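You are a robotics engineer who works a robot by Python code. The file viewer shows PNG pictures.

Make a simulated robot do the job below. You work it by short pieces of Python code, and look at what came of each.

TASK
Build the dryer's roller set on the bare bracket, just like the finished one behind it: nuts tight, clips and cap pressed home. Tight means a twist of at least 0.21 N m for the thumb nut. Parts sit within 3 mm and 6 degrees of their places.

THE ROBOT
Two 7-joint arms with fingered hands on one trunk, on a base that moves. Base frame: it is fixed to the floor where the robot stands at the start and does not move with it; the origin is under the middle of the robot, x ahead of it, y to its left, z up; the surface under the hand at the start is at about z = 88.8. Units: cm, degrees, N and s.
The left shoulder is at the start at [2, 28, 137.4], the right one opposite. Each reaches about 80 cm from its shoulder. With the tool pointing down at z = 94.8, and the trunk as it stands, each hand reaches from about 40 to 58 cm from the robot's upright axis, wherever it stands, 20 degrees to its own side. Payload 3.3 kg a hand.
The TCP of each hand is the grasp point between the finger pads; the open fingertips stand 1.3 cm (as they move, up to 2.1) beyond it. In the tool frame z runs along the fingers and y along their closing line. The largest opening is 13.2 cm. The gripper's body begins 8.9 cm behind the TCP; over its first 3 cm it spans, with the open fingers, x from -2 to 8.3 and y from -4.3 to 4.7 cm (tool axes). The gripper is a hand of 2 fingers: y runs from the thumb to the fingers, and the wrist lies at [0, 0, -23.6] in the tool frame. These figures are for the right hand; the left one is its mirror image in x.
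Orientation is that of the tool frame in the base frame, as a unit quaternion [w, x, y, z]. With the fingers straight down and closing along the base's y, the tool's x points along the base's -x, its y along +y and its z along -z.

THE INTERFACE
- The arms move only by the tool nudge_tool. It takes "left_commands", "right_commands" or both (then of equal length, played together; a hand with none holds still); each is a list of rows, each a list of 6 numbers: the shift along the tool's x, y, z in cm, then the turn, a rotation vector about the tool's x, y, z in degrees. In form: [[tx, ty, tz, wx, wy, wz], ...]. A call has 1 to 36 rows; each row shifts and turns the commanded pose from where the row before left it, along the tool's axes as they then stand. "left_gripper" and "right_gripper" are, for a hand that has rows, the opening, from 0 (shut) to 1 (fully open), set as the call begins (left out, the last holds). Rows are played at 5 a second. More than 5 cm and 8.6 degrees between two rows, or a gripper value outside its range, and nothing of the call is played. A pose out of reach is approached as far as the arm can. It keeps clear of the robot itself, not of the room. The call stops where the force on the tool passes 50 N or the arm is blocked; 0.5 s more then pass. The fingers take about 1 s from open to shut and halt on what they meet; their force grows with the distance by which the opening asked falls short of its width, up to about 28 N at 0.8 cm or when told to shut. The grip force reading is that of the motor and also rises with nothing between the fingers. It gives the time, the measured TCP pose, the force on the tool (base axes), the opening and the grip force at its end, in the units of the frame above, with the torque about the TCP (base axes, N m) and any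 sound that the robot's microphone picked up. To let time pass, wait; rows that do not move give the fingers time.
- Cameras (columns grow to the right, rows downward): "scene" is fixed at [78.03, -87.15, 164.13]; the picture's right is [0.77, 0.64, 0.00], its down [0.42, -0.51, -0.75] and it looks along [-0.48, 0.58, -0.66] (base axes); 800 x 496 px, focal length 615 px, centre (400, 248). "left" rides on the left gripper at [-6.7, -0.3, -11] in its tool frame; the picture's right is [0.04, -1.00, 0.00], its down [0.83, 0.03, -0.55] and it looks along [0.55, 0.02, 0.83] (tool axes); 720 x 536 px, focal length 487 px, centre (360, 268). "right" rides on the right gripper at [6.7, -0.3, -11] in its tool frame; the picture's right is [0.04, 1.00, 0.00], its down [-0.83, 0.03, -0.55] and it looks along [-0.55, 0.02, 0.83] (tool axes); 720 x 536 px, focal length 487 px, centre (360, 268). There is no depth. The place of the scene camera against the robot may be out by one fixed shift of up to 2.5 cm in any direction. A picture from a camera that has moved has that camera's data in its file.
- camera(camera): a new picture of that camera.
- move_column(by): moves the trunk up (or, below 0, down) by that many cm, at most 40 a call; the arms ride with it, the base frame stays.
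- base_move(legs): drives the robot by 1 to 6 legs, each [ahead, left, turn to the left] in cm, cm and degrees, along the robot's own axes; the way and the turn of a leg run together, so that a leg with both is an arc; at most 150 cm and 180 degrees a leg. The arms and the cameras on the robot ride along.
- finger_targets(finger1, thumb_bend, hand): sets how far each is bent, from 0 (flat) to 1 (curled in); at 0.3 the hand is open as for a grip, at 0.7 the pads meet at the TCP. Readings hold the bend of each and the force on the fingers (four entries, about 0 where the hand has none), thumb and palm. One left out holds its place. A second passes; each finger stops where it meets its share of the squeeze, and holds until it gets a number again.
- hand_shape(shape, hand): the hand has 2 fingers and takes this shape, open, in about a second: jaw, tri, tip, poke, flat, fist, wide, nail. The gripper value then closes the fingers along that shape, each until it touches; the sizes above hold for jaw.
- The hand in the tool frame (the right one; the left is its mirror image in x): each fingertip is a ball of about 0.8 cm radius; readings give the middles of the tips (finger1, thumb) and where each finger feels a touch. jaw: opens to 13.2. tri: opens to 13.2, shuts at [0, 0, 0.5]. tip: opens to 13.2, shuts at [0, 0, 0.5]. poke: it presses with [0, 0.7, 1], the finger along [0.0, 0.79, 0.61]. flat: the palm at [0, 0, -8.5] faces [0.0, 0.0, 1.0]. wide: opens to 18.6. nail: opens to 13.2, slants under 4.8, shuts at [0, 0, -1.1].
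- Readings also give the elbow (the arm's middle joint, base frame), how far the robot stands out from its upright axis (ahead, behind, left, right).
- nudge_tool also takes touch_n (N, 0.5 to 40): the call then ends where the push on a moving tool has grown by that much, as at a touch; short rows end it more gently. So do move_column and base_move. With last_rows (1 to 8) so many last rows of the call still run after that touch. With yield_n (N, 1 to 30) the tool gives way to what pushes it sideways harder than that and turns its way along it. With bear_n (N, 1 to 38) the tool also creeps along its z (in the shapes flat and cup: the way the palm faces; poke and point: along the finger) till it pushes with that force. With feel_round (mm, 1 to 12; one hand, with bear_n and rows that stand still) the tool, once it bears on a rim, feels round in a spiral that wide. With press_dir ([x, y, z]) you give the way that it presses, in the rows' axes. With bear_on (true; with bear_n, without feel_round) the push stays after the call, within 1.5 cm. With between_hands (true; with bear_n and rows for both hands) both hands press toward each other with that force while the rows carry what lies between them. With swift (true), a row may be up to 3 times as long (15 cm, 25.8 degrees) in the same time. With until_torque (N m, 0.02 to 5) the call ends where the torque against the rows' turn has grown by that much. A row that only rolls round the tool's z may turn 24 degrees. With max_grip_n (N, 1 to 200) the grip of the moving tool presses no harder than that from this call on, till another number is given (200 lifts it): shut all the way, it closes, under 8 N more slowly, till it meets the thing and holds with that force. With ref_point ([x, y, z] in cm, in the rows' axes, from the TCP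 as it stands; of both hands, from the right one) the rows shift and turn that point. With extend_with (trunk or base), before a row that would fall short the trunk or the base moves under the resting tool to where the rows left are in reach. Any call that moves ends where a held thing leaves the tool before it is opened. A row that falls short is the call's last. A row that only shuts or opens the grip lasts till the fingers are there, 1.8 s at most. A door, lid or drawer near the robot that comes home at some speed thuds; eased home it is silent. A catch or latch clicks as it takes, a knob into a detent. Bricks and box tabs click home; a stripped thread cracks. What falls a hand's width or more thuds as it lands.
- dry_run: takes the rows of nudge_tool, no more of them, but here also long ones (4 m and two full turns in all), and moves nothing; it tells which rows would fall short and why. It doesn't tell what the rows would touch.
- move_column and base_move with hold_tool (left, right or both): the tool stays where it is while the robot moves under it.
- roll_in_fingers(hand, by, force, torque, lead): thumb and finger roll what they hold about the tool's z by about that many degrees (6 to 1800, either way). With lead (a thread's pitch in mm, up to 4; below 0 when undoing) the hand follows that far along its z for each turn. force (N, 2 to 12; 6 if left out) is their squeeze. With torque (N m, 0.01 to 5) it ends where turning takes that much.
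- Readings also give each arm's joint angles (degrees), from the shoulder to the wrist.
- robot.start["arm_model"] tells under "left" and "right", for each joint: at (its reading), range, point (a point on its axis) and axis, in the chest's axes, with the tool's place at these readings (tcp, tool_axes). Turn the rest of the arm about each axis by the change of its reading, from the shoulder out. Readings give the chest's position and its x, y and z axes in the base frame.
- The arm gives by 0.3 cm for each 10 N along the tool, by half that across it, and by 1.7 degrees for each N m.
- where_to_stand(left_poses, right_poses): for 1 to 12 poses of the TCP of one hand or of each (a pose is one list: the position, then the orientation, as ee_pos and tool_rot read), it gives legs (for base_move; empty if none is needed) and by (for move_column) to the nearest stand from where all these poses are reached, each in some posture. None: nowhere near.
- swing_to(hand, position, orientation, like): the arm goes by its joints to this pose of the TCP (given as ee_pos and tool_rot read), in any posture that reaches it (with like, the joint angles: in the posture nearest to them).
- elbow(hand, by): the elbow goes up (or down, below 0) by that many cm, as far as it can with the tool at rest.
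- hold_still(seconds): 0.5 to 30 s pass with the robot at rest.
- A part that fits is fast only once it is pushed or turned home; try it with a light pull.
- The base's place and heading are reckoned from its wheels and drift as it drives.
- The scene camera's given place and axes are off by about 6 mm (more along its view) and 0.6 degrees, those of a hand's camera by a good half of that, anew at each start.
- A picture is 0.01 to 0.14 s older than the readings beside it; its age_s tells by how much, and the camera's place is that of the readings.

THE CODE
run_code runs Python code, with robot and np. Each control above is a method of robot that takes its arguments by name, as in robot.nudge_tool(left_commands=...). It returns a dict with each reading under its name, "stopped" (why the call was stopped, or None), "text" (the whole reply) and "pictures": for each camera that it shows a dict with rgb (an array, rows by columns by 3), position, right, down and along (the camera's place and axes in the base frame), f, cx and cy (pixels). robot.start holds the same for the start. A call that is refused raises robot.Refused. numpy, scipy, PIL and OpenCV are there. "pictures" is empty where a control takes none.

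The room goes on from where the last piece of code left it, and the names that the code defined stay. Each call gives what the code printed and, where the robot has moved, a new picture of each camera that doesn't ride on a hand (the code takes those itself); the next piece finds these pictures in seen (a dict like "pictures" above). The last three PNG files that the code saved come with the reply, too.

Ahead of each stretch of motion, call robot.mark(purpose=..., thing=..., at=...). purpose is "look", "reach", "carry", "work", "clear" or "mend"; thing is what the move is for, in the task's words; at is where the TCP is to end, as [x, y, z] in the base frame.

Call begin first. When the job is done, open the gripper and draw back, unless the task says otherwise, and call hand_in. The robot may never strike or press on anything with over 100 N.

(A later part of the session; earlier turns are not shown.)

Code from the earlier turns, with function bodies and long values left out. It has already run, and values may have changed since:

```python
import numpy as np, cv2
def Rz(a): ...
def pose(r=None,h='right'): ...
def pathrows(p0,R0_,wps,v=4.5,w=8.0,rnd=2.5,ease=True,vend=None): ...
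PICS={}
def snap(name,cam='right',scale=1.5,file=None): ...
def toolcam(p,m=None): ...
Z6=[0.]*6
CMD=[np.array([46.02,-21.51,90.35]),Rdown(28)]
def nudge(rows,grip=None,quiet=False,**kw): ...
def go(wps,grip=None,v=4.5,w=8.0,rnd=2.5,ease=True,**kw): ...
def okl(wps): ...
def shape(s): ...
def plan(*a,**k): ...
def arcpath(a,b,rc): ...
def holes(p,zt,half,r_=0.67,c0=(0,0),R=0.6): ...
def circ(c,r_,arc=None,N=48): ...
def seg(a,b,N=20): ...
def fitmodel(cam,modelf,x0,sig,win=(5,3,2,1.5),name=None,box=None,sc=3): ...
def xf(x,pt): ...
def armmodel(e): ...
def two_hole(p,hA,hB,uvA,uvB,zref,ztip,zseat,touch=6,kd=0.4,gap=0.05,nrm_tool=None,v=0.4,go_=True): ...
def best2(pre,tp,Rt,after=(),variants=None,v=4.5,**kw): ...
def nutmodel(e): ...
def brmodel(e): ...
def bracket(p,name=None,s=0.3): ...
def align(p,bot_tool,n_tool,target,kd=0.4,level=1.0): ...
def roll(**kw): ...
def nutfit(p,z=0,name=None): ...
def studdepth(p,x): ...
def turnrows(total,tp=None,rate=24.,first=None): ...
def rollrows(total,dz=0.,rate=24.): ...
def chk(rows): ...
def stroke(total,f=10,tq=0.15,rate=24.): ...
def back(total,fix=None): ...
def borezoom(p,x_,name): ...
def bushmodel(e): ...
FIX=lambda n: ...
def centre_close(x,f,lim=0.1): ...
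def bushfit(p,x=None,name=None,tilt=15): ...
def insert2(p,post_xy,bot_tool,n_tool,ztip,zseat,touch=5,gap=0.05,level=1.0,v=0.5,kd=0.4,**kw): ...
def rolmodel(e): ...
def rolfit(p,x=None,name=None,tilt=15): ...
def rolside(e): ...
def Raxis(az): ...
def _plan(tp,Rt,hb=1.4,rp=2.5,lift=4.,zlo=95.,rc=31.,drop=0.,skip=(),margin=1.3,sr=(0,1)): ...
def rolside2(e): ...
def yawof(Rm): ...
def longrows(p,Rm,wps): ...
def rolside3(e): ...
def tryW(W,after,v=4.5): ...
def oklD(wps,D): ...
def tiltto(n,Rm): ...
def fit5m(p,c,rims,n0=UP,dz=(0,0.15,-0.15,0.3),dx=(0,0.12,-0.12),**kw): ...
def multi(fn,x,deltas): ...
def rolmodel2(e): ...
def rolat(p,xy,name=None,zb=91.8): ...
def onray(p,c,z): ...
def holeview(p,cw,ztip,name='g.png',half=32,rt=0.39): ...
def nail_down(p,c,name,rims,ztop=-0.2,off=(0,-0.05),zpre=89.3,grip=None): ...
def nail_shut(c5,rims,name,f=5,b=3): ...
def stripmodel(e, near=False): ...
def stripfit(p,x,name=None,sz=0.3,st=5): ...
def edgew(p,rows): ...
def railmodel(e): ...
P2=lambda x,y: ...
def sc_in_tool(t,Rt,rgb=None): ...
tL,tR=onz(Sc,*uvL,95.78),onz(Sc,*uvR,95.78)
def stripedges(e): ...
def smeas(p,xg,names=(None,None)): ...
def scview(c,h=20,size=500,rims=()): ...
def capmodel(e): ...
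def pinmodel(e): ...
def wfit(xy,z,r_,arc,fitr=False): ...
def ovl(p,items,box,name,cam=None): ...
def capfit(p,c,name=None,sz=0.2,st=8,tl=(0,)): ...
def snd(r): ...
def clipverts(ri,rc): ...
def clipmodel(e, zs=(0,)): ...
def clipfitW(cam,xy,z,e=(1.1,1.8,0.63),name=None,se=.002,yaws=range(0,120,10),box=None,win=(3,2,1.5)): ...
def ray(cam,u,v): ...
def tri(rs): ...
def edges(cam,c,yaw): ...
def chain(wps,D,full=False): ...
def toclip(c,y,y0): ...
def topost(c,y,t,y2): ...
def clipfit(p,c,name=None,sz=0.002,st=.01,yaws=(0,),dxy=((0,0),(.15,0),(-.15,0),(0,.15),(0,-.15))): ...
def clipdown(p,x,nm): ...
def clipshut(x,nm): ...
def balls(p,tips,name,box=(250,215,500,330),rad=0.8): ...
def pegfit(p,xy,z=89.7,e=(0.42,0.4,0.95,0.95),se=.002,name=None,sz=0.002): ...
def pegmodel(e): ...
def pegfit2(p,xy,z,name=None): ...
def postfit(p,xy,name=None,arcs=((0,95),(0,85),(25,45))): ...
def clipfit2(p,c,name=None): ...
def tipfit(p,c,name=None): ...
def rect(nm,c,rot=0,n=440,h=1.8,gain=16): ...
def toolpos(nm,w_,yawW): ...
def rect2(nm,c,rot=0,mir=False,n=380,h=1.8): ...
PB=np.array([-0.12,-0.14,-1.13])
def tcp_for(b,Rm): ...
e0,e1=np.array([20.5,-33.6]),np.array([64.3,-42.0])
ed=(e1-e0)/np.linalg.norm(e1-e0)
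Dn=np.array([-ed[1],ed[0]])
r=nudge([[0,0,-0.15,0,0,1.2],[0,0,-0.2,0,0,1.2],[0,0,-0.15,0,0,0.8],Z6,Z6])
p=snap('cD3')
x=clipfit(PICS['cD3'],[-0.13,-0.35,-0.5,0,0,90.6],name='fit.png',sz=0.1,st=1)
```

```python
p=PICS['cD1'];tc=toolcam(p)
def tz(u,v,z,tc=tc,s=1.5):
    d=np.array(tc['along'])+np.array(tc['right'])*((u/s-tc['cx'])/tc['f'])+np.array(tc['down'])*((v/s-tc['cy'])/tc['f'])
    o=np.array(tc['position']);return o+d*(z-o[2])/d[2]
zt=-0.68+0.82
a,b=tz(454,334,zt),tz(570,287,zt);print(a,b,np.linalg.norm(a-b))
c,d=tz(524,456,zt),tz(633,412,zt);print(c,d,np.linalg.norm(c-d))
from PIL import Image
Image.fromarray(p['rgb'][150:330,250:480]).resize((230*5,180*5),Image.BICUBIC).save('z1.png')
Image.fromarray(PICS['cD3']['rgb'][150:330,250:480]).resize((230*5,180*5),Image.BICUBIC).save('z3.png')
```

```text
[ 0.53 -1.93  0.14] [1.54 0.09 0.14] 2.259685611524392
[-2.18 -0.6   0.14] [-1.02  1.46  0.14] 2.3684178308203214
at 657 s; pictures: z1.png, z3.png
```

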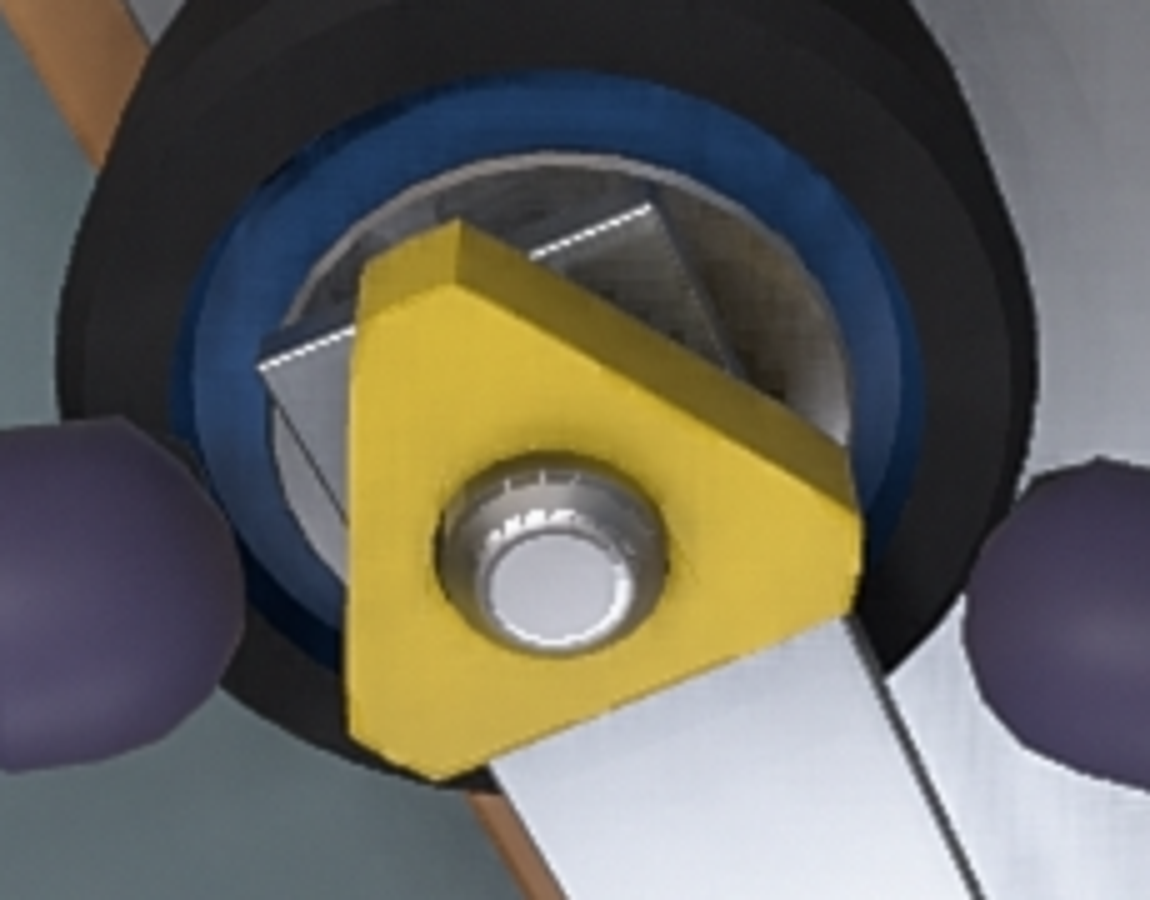

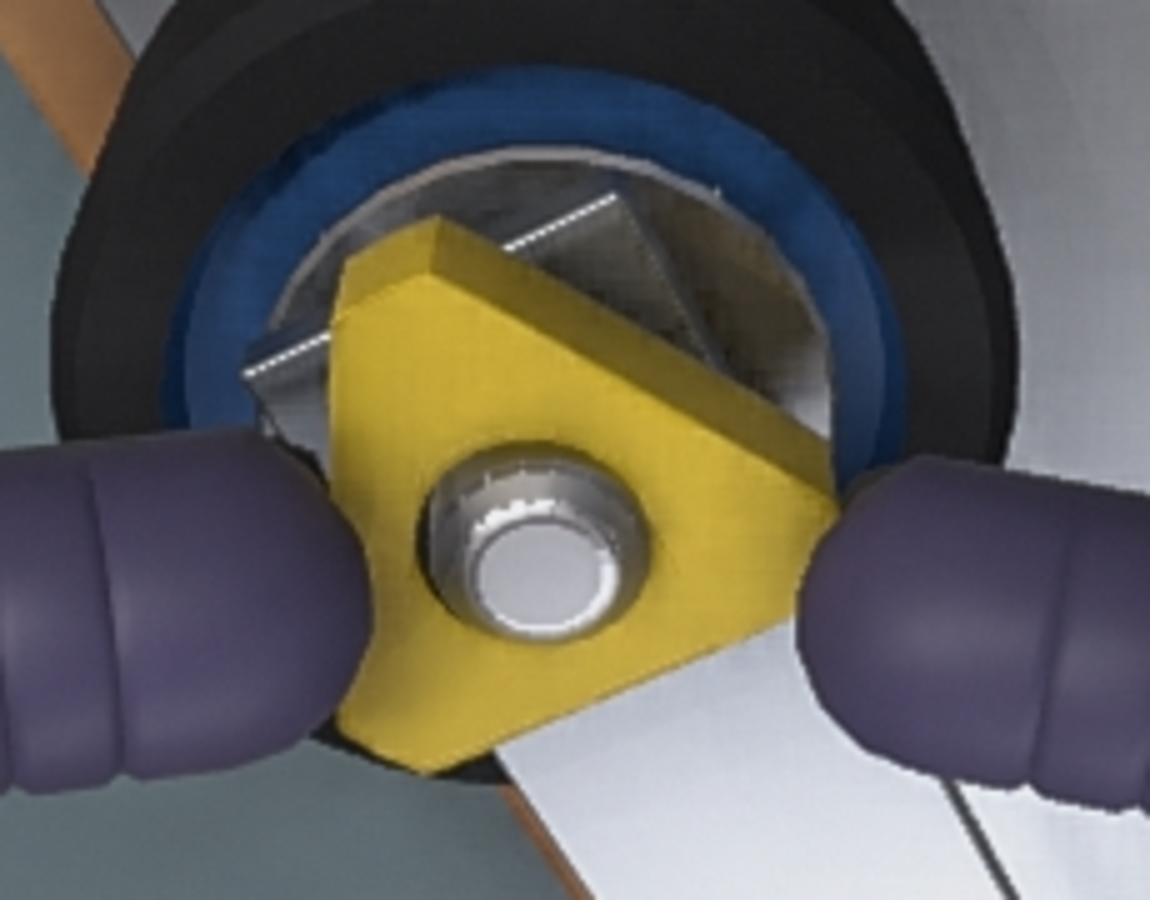

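```python
robot.mark(purpose='mend',thing='right clip',at=[28.0,-70.4,94.5])
r=nudge([Z6,[0.02,-0.03,0.25,0,0,0],[0.01,-0.02,0.25,0,0,0],Z6],grip=3.3/13.2,max_grip_n=20,touch_n=4)
r=nudge([Z6]*2,grip=0.0,max_grip_n=2)
print(snd(r), r['right_fingertips'], r['right_finger forces'])
p=snap('cD4',scale=0)
x=clipfit(p,[-0.13,-0.35,-1.05,0,0,90.6],name='fit.png',sz=0.1,st=1)
print(x[:6]); print(postfit(p,[28.3,-70.6],None))
```

```text
t 658.8 stop None p [ 27.97 -70.6   94.66] yaw 49.1 zax [-0.007, 0.001] F [0.4, -0.3, 1.1] M [0.02, -0.01, -0.02] w 3.27 g 0.0 q [-46, 65, -75, 18, 45, 42, 6]
   dev [ 0.09 -0.1   0.12]
t 659.9 stop None p [ 27.96 -70.59  94.65] yaw 49.1 zax [-0.008, -0.002] F [-1.0, 1.4, -0.7] M [0.01, -0.01, -0.02] w 2.48 g 2.0 q [-45, 65, -76, 18, 45, 42, 6]
   dev [ 0.06 -0.06  0.08]
[] [[0.03, 1.97, -1.06], [-0.03, -2.15, -1.22]] [1.9, 0.0, 0.1, 0.0, 0.6, 0.0]
  model [-0.12 -0.32 -0.99  0.22 -0.1  89.43  1.08  1.64  0.62] inliers 0.84
  model [-0.13 -0.32 -0.97  0.15 -0.28 89.49  1.08  1.64  0.62] inliers 0.84
  clip top [ 28.28 -70.7   95.64] corner yaw 19.7
[-0.12 -0.32 -0.99  0.22 -0.1  89.43]
  model [-0.29 -0.33  2.73  0.31 -0.31  0.  ] inliers 0.97
  roller bottom [ 28.37 -70.59  91.92]
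[-0.29 -0.33  2.73  0.31 -0.31  0.  ]
at 660 s; pictures: scene, fit.png
```

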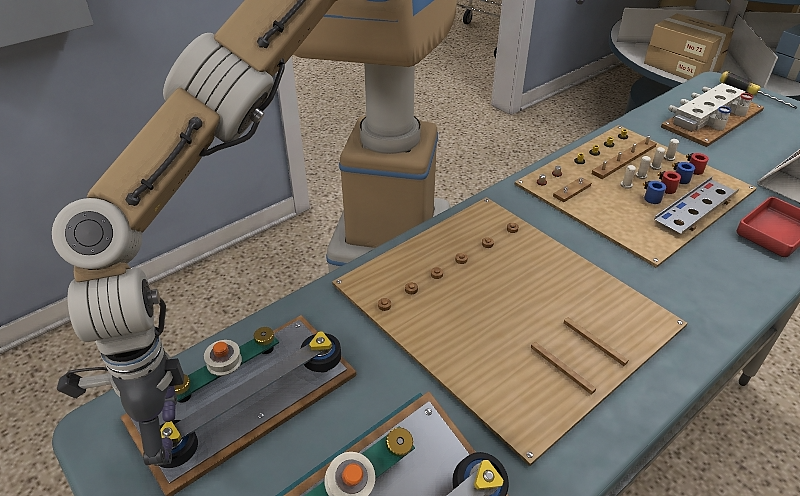

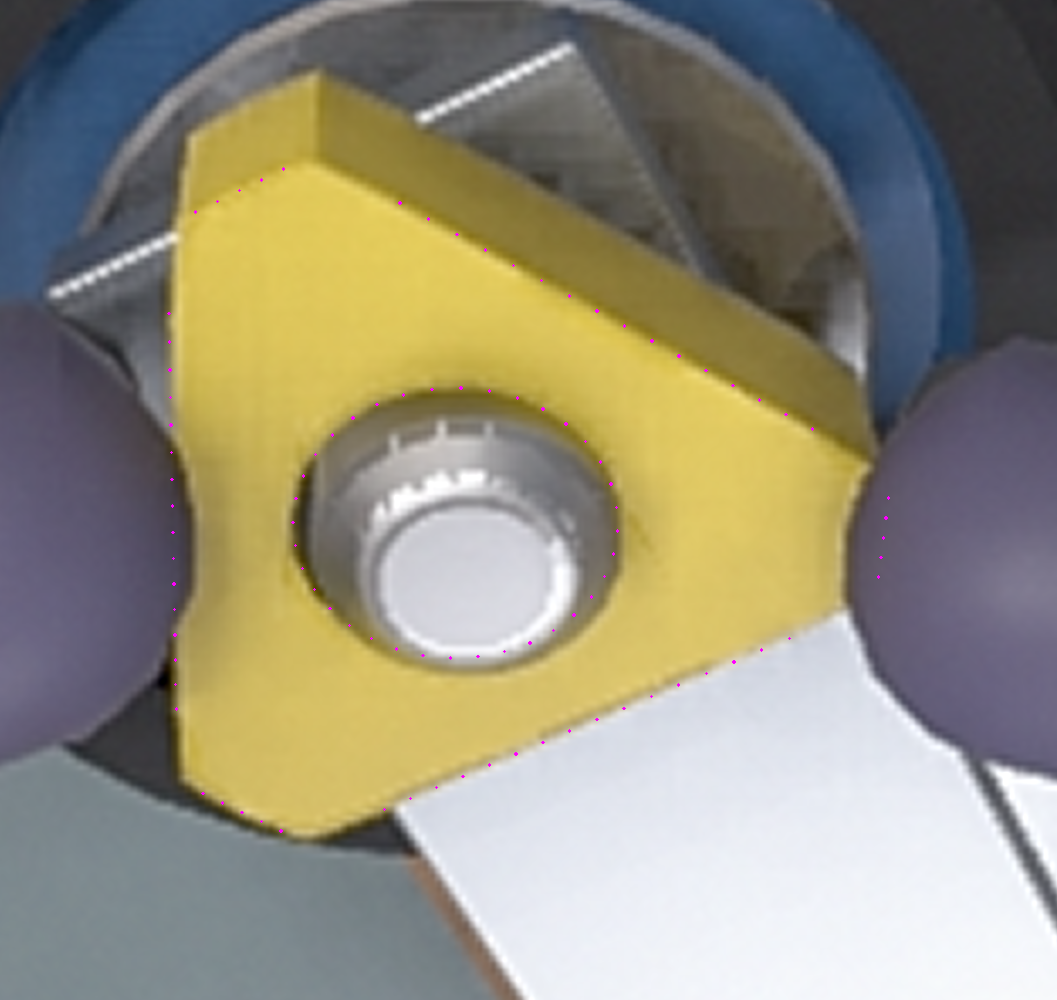

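```python
c=np.array([0,-0.33,0]);P0,R0c=CMD[0].copy(),CMD[1].copy()
wps=[(P0+R0c@c-(Rz(a)@R0c)@c,Rz(a)@R0c) for a in (10,20,29.5)]
r=go(wps,w=6,rnd=0.01)
print(snd(r), r['right_fingertips'], r['right_finger forces'])
p=snap('cD5',scale=1.5)
x=clipfit(p,[-0.13,-0.35,-1.05,0,0,90.6],name='fit.png',sz=0.1,st=1,yaws=(0,10,20))
print(x[:6]); print(postfit(p,[28.3,-70.6],None))
```

```text
t 661.6 stop None p [ 27.59 -70.54  94.72] yaw 78.7 zax [-0.009, -0.008] F [0.8, -0.1, 0.4] M [-0.04, -0.01, -0.04] w 2.42 g 1.9 q [-45, 64, -77, 16, 47, 42, -22]
   dev [-0.25  0.15  0.13]
[] [[0.06, 1.97, -1.15], [-0.05, -2.06, -1.04]] [1.4, 0.0, 0.0, 0.0, 2.0, 0.0]
  model [-0.1  -0.41 -0.99  0.26 -0.06 90.76  1.08  1.64  0.62] inliers 0.82
  model [-0.11 -0.41 -0.97  0.28 -0.18 90.76  1.08  1.64  0.62] inliers 0.78
  clip top [ 28.02 -70.52  95.71] corner yaw 47.9
[-0.1  -0.41 -0.99  0.26 -0.06 90.76]
  model [-0.3  -0.56  2.77  0.43 -0.49  0.  ] inliers 0.94
  roller bottom [ 28.17 -70.37  91.95]
[-0.3  -0.56  2.77  0.43 -0.49  0.  ]
at 662 s; pictures: scene, cD5.png, fit.png
```

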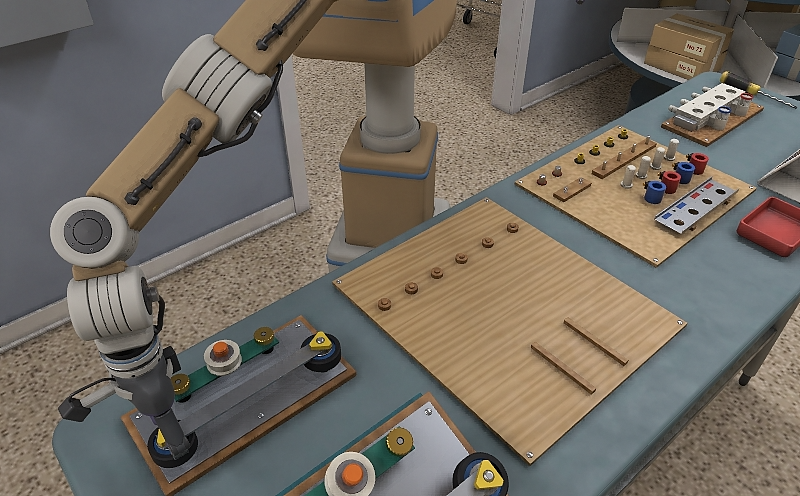

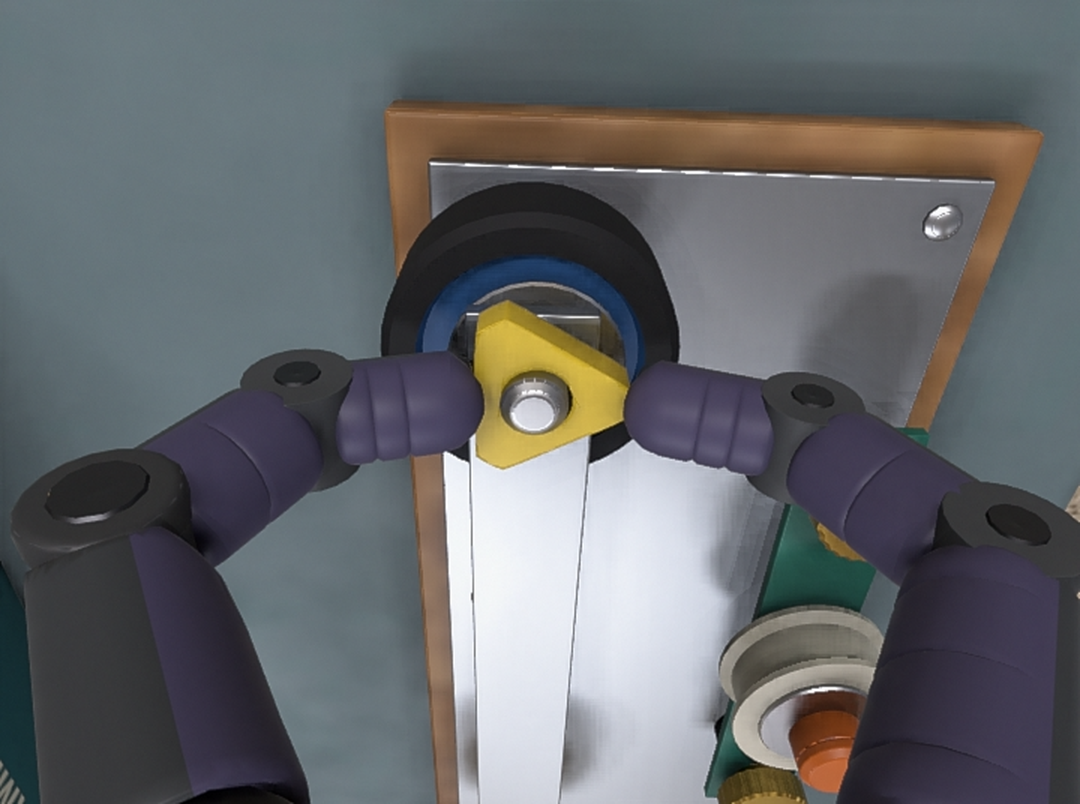

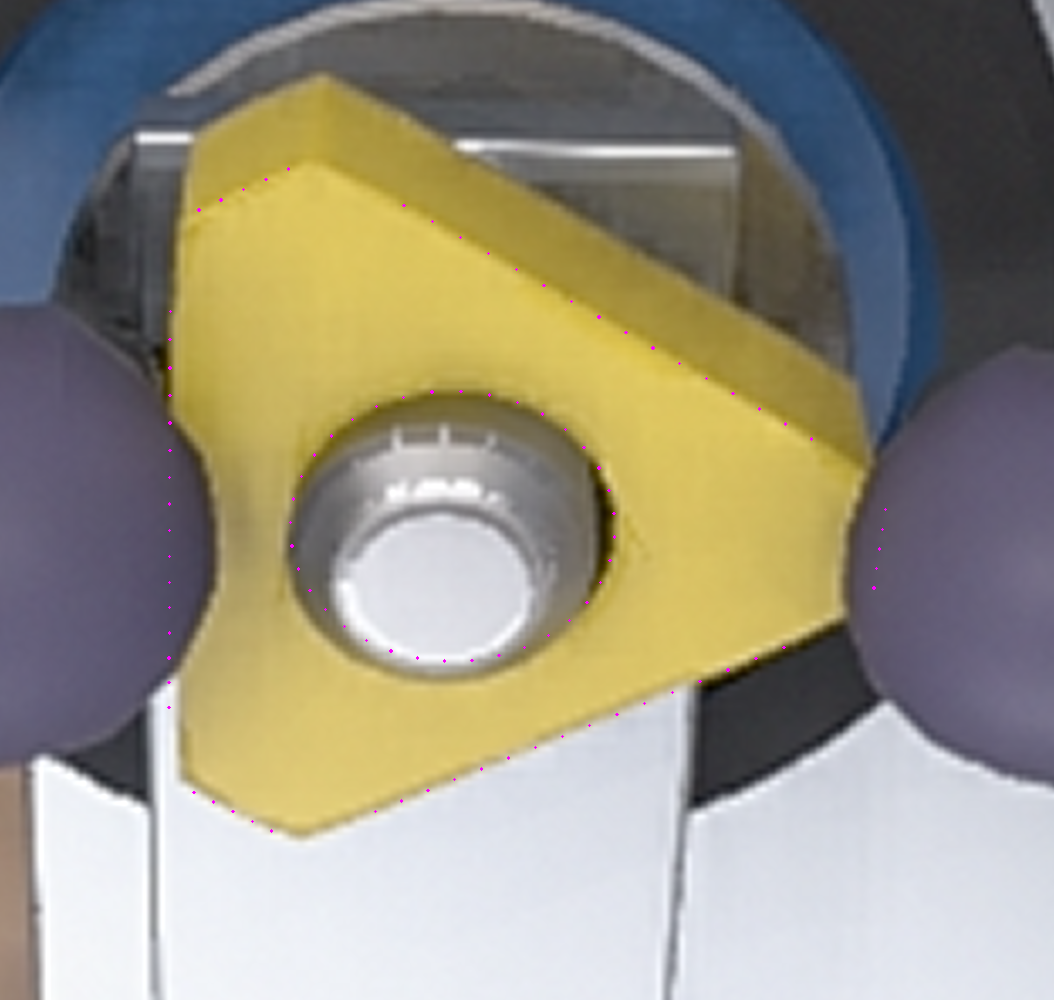

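```python
r=nudge([Z6,[0.02,-0.05,0.2,0,0,0],[0.01,-0.03,0.2,0,0,0],[0,0,0.15,0,0,0],Z6],grip=3.2/13.2,max_grip_n=20,touch_n=3)
p=snap('cD6',scale=1.5)
x=clipfit(p,[-0.13,-0.35,-1.45,0,0,90.6],name='fit.png',sz=0.1,st=1)
print(x[:6]); print(postfit(p,[28.2,-70.4],None)); print(r['right_fingertips'], r['right_finger forces'])
```

```text
t 663.4 stop None p [ 27.72 -70.74  94.14] yaw 78.6 zax [-0.008, -0.006] F [-0.2, 0.3, -0.3] M [-0.03, 0.02, 0.0] w 3.18 g 0.0 q [-44, 64, -75, 15, 43, 44, -25]
   dev [-0.13 -0.04  0.07]
  model [-0.19 -0.34 -1.42 -0.25 -0.36 90.09  1.08  1.64  0.62] inliers 0.90
  model [-0.2  -0.34 -1.39 -0.45 -0.63 90.07  1.08  1.64  0.62] inliers 0.90
  clip top [ 28.1  -70.61  95.55] corner yaw 48.5
[-0.19 -0.34 -1.42 -0.25 -0.36 90.09]
  model [-0.31 -0.49  2.22  0.4  -0.46  0.  ] inliers 0.93
  roller bottom [ 28.25 -70.54  91.92]
[-0.31 -0.49  2.22  0.4  -0.46  0.  ]
[[-0.05, 2.39, -1.12], [0.0, -2.38, -1.09]] [0.0, 0.1, 0.0, 0.0, 0.1, 0.0]
at 663 s; pictures: scene, cD6.png, fit.png
```

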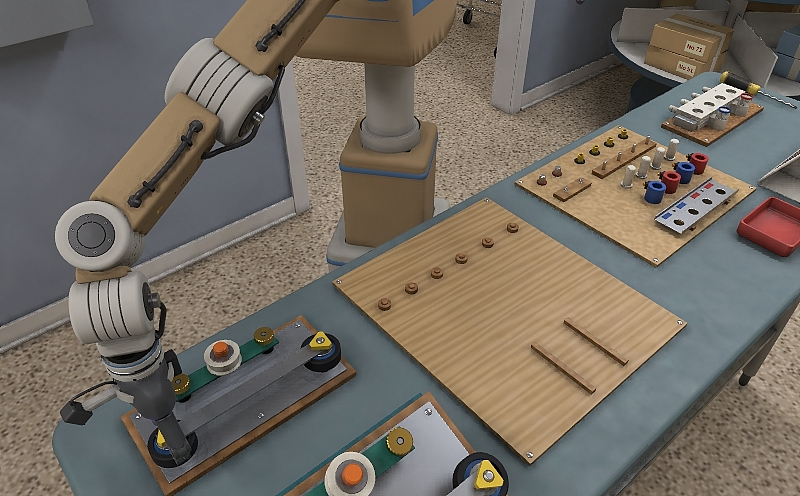

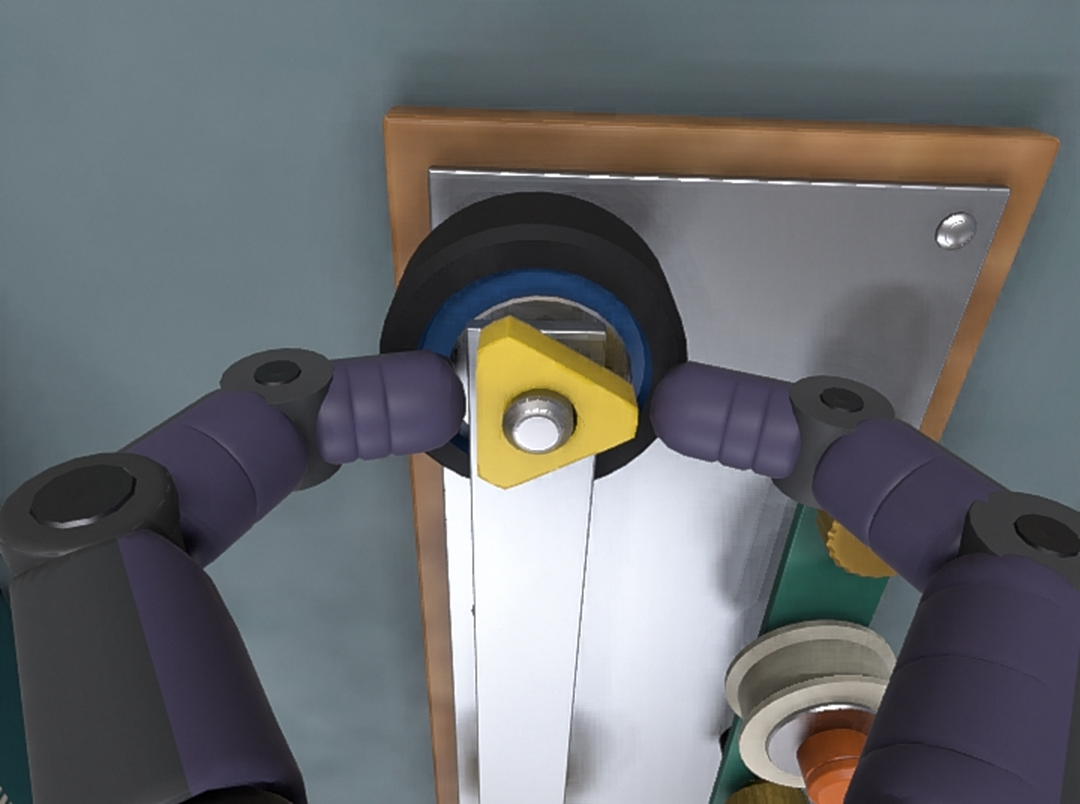

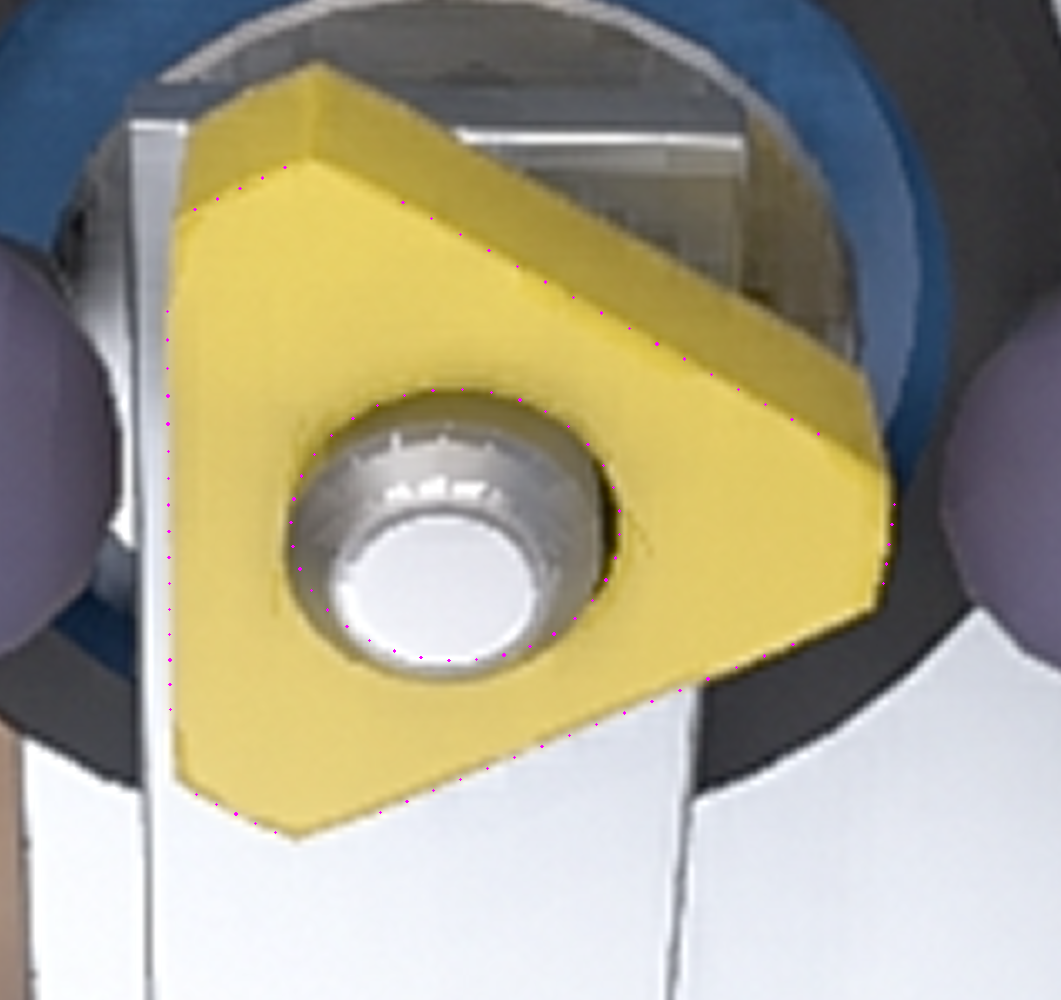

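```python
r=nudge([Z6]*2,grip=0.0,max_grip_n=3)
print(snd(r), r['right_fingertips'], r['right_finger forces'])
r=nudge([[0,0,-0.1,0,0,0],[0,0,-0.15,0,0,0],[0,0,-0.15,0,0,0],[0,0,-0.1,0,0,0],Z6,Z6,Z6])
print(snd(r), r['right_fingertips'], r['right_finger forces'])
p=snap('cD7',scale=1.5)
x=clipfit(p,[-0.19,-0.35,-1.3,0,0,90.6],name='fit.png',sz=0.3,st=3)
print(x[:6]); print(postfit(p,[28.2,-70.4],None))
```

```text
t 664.3 stop None p [ 27.69 -70.75  94.14] yaw 78.6 zax [-0.008, -0.006] F [0.2, -0.6, 0.2] M [0.01, 0.01, -0.02] w 2.4 g 3.0 q [-44, 63, -75, 15, 43, 43, -25]
   dev [-0.13 -0.04  0.05]
[] [[0.04, 1.87, -1.16], [0.05, -2.12, -1.14]] [1.8, 0.0, 0.1, 0.0, 1.7, 0.0]
t 665.8 stop None p [ 27.82 -70.82  94.52] yaw 78.6 zax [-0.008, -0.006] F [-1.6, 0.8, -0.4] M [0.01, 0.01, -0.01] w 2.43 g 3.5 q [-45, 64, -76, 16, 45, 43, -24]
   dev [ 0.03 -0.1  -0.08]
[] [[0.04, 1.87, -1.16], [0.01, -2.08, -1.28]] [3.1, 0.0, 0.1, 0.1, 1.5, 0.0]
  model [-0.26 -0.34 -1.42 -0.48 -0.42 92.83  1.08  1.64  0.62] inliers 0.93
  model [-0.25 -0.34 -1.43 -0.49 -0.4  92.84  1.08  1.64  0.62] inliers 0.93
  clip top [ 28.22 -70.62  95.94] corner yaw 45.8
[-0.26 -0.34 -1.42 -0.48 -0.42 92.83]
  model [-0.38 -0.4   2.64  0.4  -0.43  0.  ] inliers 0.92
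  roller bottom [ 28.27 -70.55  91.88]
[-0.38 -0.4   2.64  0.4  -0.43  0.  ]
at 666 s; pictures: scene, cD7.png, fit.png
```

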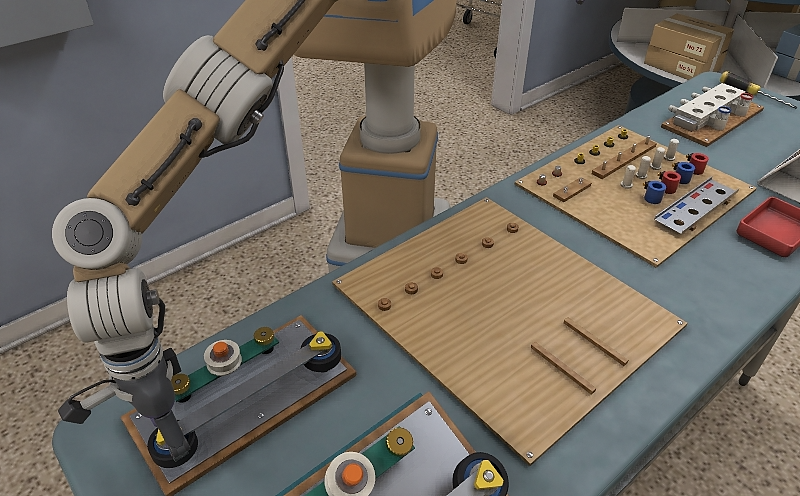

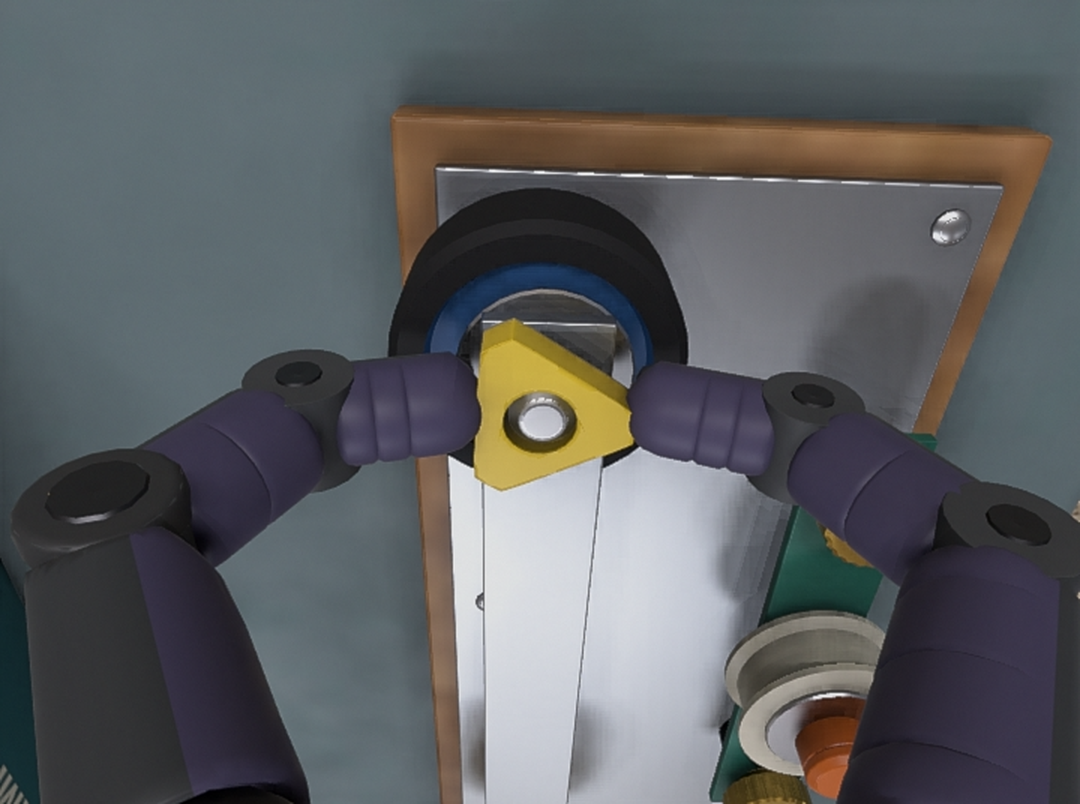

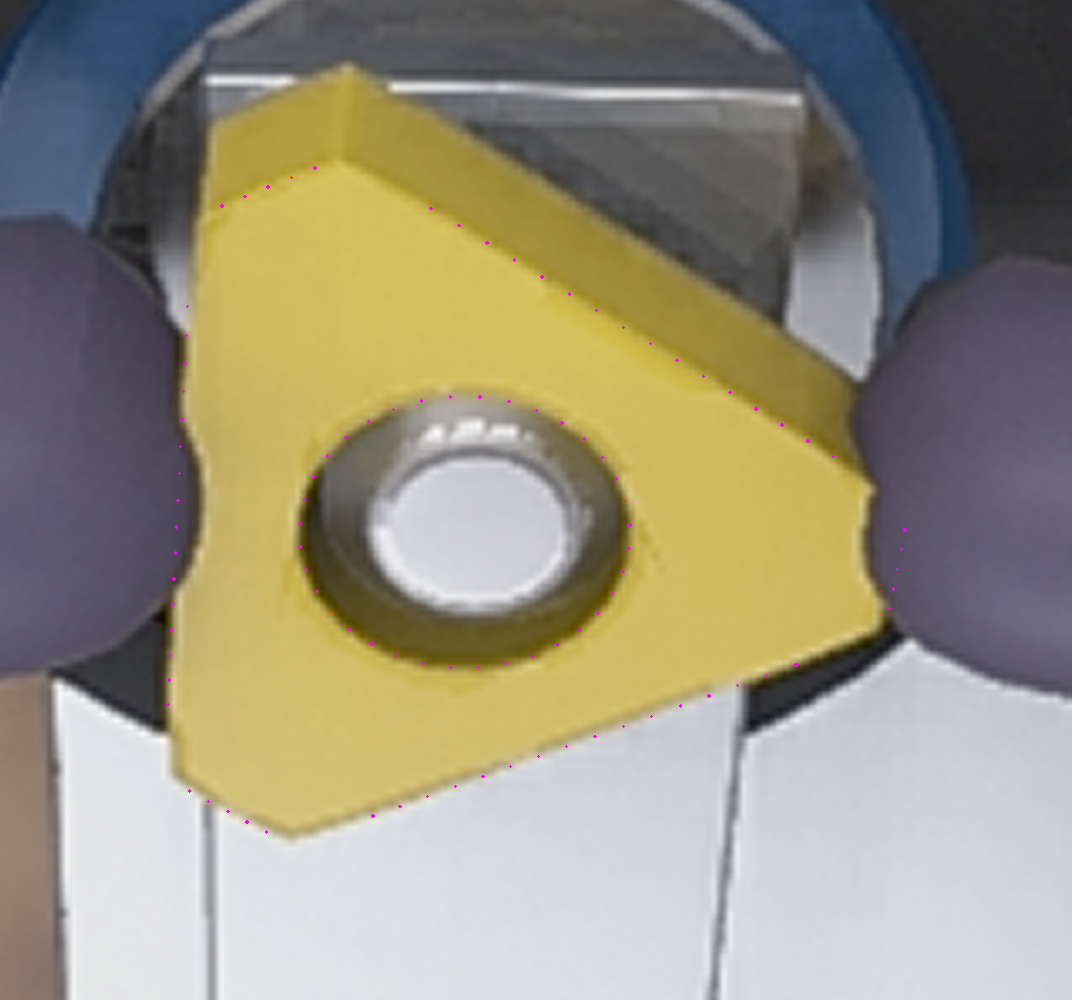

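```python
r=nudge([[-0.08,0.02,0,0,0,0],[-0.1,0.02,0,0,0,0],[-0.08,0.01,0,0,0,0],Z6,Z6])
print(snd(r), r['right_fingertips'], r['right_finger forces'])
p=snap('cD8',scale=0)
x=clipfit(p,[-0.19,-0.35,-1.42,0,0,90.6],name='fit.png',sz=0.3,st=3)
print(x[:6]); print(postfit(p,[28.2,-70.4],None))
print(e0,e1,ed,Dn,PB,tL,tR)
```

```text
t 666.9 stop None p [ 27.86 -70.59  94.64] yaw 78.6 zax [-0.008, -0.006] F [-1.3, -2.9, -0.6] M [0.04, -0.02, -0.02] w 2.43 g 2.8 q [-44, 64, -80, 16, 48, 40, -20]
   dev [ 0.06 -0.11  0.06]
[] [[0.04, 1.87, -1.16], [0.02, -2.15, -1.13]] [3.5, 0.0, 0.1, 0.1, 2.4, 0.0]
  model [-0.07 -0.36 -1.45 -0.31 -0.15 93.78  1.08  1.64  0.62] inliers 0.86
  model [-0.07 -0.36 -1.45 -0.35 -0.16 93.82  1.08  1.64  0.62] inliers 0.86
  clip top [ 28.24 -70.59  96.09] corner yaw 44.8
[-0.07 -0.36 -1.45 -0.31 -0.15 93.78]
  model [-0.18 -0.44  2.7   0.41 -0.49  0.  ] inliers 0.92
  roller bottom [ 28.31 -70.52  91.93]
[-0.18 -0.44  2.7   0.41 -0.49  0.  ]
[ 20.5 -33.6] [ 64.3 -42. ] [ 0.98 -0.19] [0.19 0.98] [-0.12 -0.14 -1.13] [ 32.8  -48.11  95.78] [ 28.35 -70.67  95.78]
at 667 s; pictures: scene, fit.png
```

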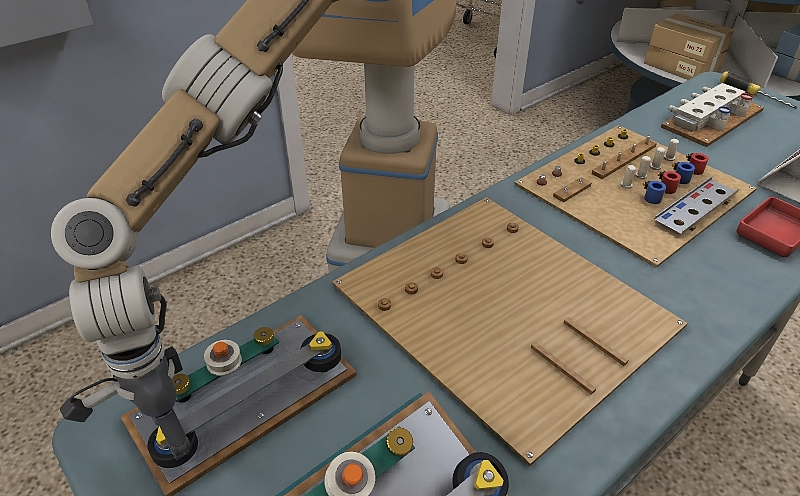

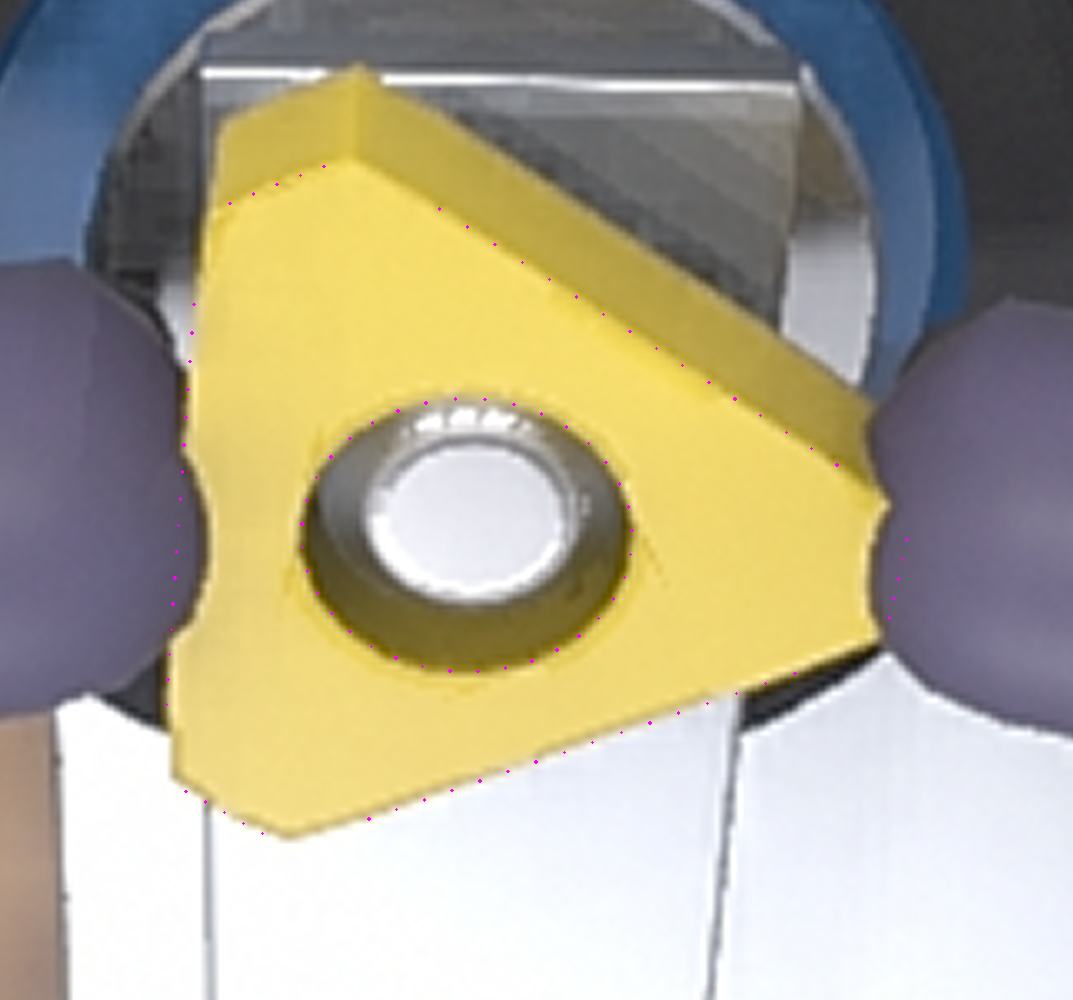

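```python
robot.mark(purpose='mend',thing='right clip',at=[29.2,-64.8,93.9])
P0=CMD[0].copy();Rm=CMD[1].copy();u=np.array([0.193,0.981,0])
a=P0+Rm@np.array([0.08,0,-0.7])
b=P0+Rm@np.array([0.08,0,-1.7])
c=b+6*u+Rm@np.array([0,-0.24,0])
d=c.copy();d[2]=94.6
rows=pathrows(P0,Rm,[(a,None)],0.35,8,1)+pathrows(a,Rm,[(b,None),(c,None),(d,None)],1.5,8,0.8)
print(len(rows),robot.dry_run(right_commands=rows)['text'].split('\n')[0])
r=nudge(rows)
print(snd(r), r['right_fingertips'], r['right_finger forces'])
p=snap('cD9',scale=1.5)
x=clipfit(p,[-0.1,-0.35,-1.42,0,0,92.6],name='fit.png',sz=0.3,st=3)
```

```text
12 every row is in reach
t 670.7 stop None p [ 29.19 -64.86  94.51] yaw 78.6 zax [-0.003, -0.003] F [-0.7, 0.3, -0.5] M [-0.03, 0.02, 0.03] w 2.43 g 2.4 q [-35, 87, -88, 64, 36, 19, -38]
   dev [-0.01 -0.12 -0.09]
[] [[0.04, 1.87, -1.16], [0.02, -2.15, -1.13]] [2.4, 0.0, 0.1, 0.1, 2.5, 0.1]
  model [-0.17 -0.39 -1.41 -0.28  0.2  95.27  1.08  1.64  0.62] inliers 0.90
  model [-0.17 -0.39 -1.41 -0.36  0.27 95.24  1.08  1.64  0.62] inliers 0.90
  clip top [ 29.61 -64.76  95.92] corner yaw 43.3
at 671 s; pictures: scene, cD9.png, fit.png
```

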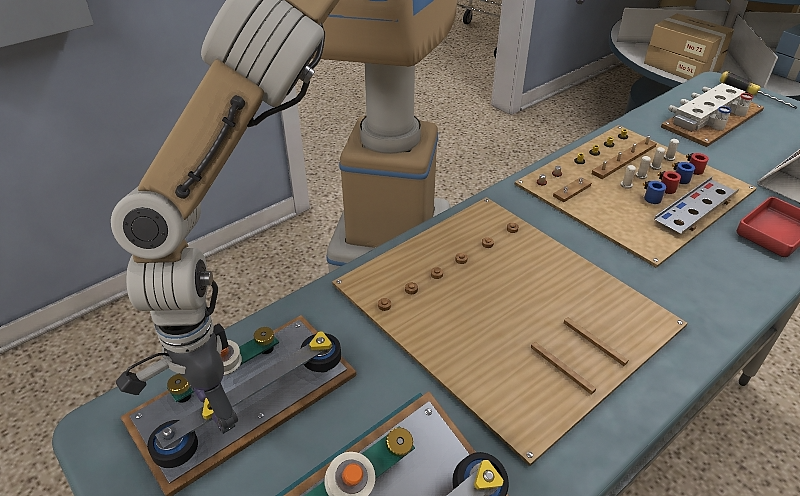

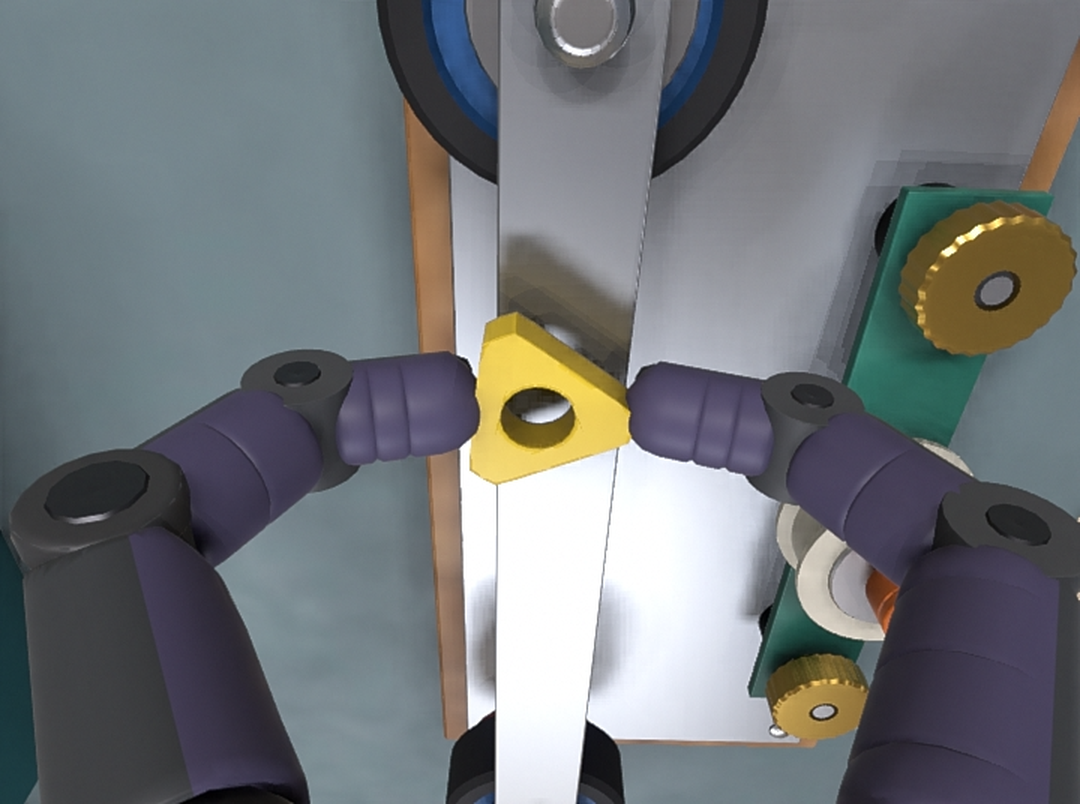

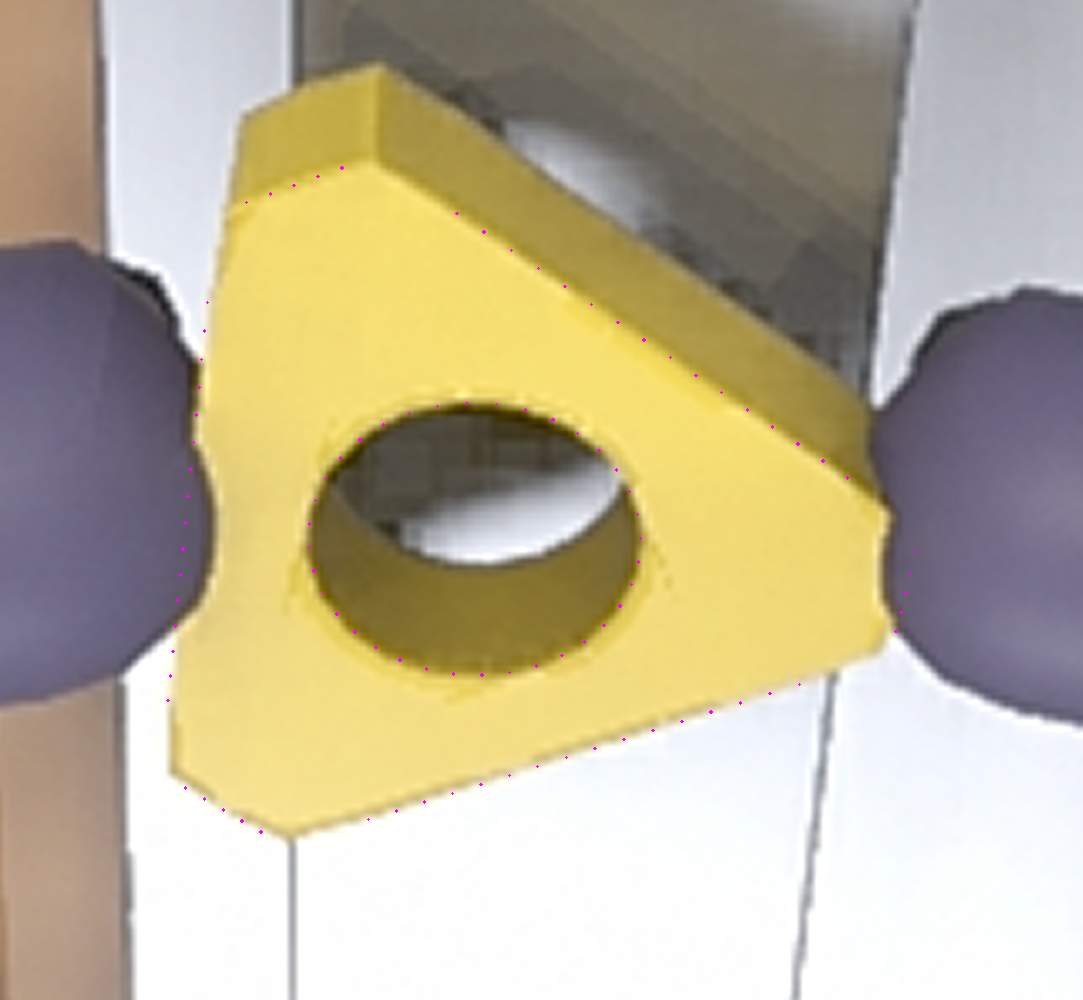

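```python
tc=toolcam(PICS['cD9'])
for uv in [(498,230),(646,230),(497,520),(609,520),(497,700),(589,700)]: print(uv,tz(*uv,-0.22,tc))
print(x[:6],CMD[0],pose()[0])
```

```text
(498, 230) [ 2.64 -1.14 -0.22]
(646, 230) [ 2.74  1.22 -0.22]
(497, 520) [-3.6  -1.11 -0.22]
(609, 520) [-3.5   1.2  -0.22]
(497, 700) [-9.77 -1.07 -0.22]
(589, 700) [-9.65  1.26 -0.22]
[-0.17 -0.39 -1.41 -0.28  0.2  95.27] [ 29.2  -64.77  94.58] [ 29.19 -64.86  94.51]
at 671 s; pictures: none, as the robot has not moved
```

```python
r=nudge([[0,0.08,0.17,0,0,0],[0,0.06,0.15,0,0,0],[0,0,0.1,0,0,0],Z6],touch_n=3)
r=nudge([Z6,Z6,[-0.02,0,0.12,0,0,2.5],[-0.02,0,0.12,0,0,2.5],Z6],grip=3.2/13.2,max_grip_n=20,touch_n=3)
p=snap('cE0',scale=0)
x=clipfit(p,[-0.15,-0.35,-1.68,0,0,90.6],name='fit.png',sz=0.3,st=1)
```

```text
t 671.7 stop None p [ 29.07 -64.63  94.14] yaw 78.6 zax [-0.003, -0.003] F [0.1, 1.1, 0.5] M [0.0, -0.04, 0.01] w 2.24 g 3.3 q [-35, 86, -88, 64, 35, 19, -38]
   dev [ 0.01  0.11 -0.02]
t 673.8 stop None p [ 29.02 -64.65  93.88] yaw 73.6 zax [-0.006, -0.002] F [0.7, 0.5, 0.8] M [0.01, 0.02, 0.01] w 3.25 g 0.1 q [-35, 86, -88, 63, 34, 19, -33]
   dev [-0.05  0.03 -0.03]
  model [-0.29 -0.42 -1.55 -0.03 -0.51 90.56  1.08  1.64  0.62] inliers 1.00
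  model [-0.29 -0.42 -1.54 -0.06 -0.78 90.56  1.08  1.64  0.62] inliers 1.00
  clip top [ 29.51 -64.49  95.43] corner yaw 43.0
at 674 s; pictures: scene, fit.png
```

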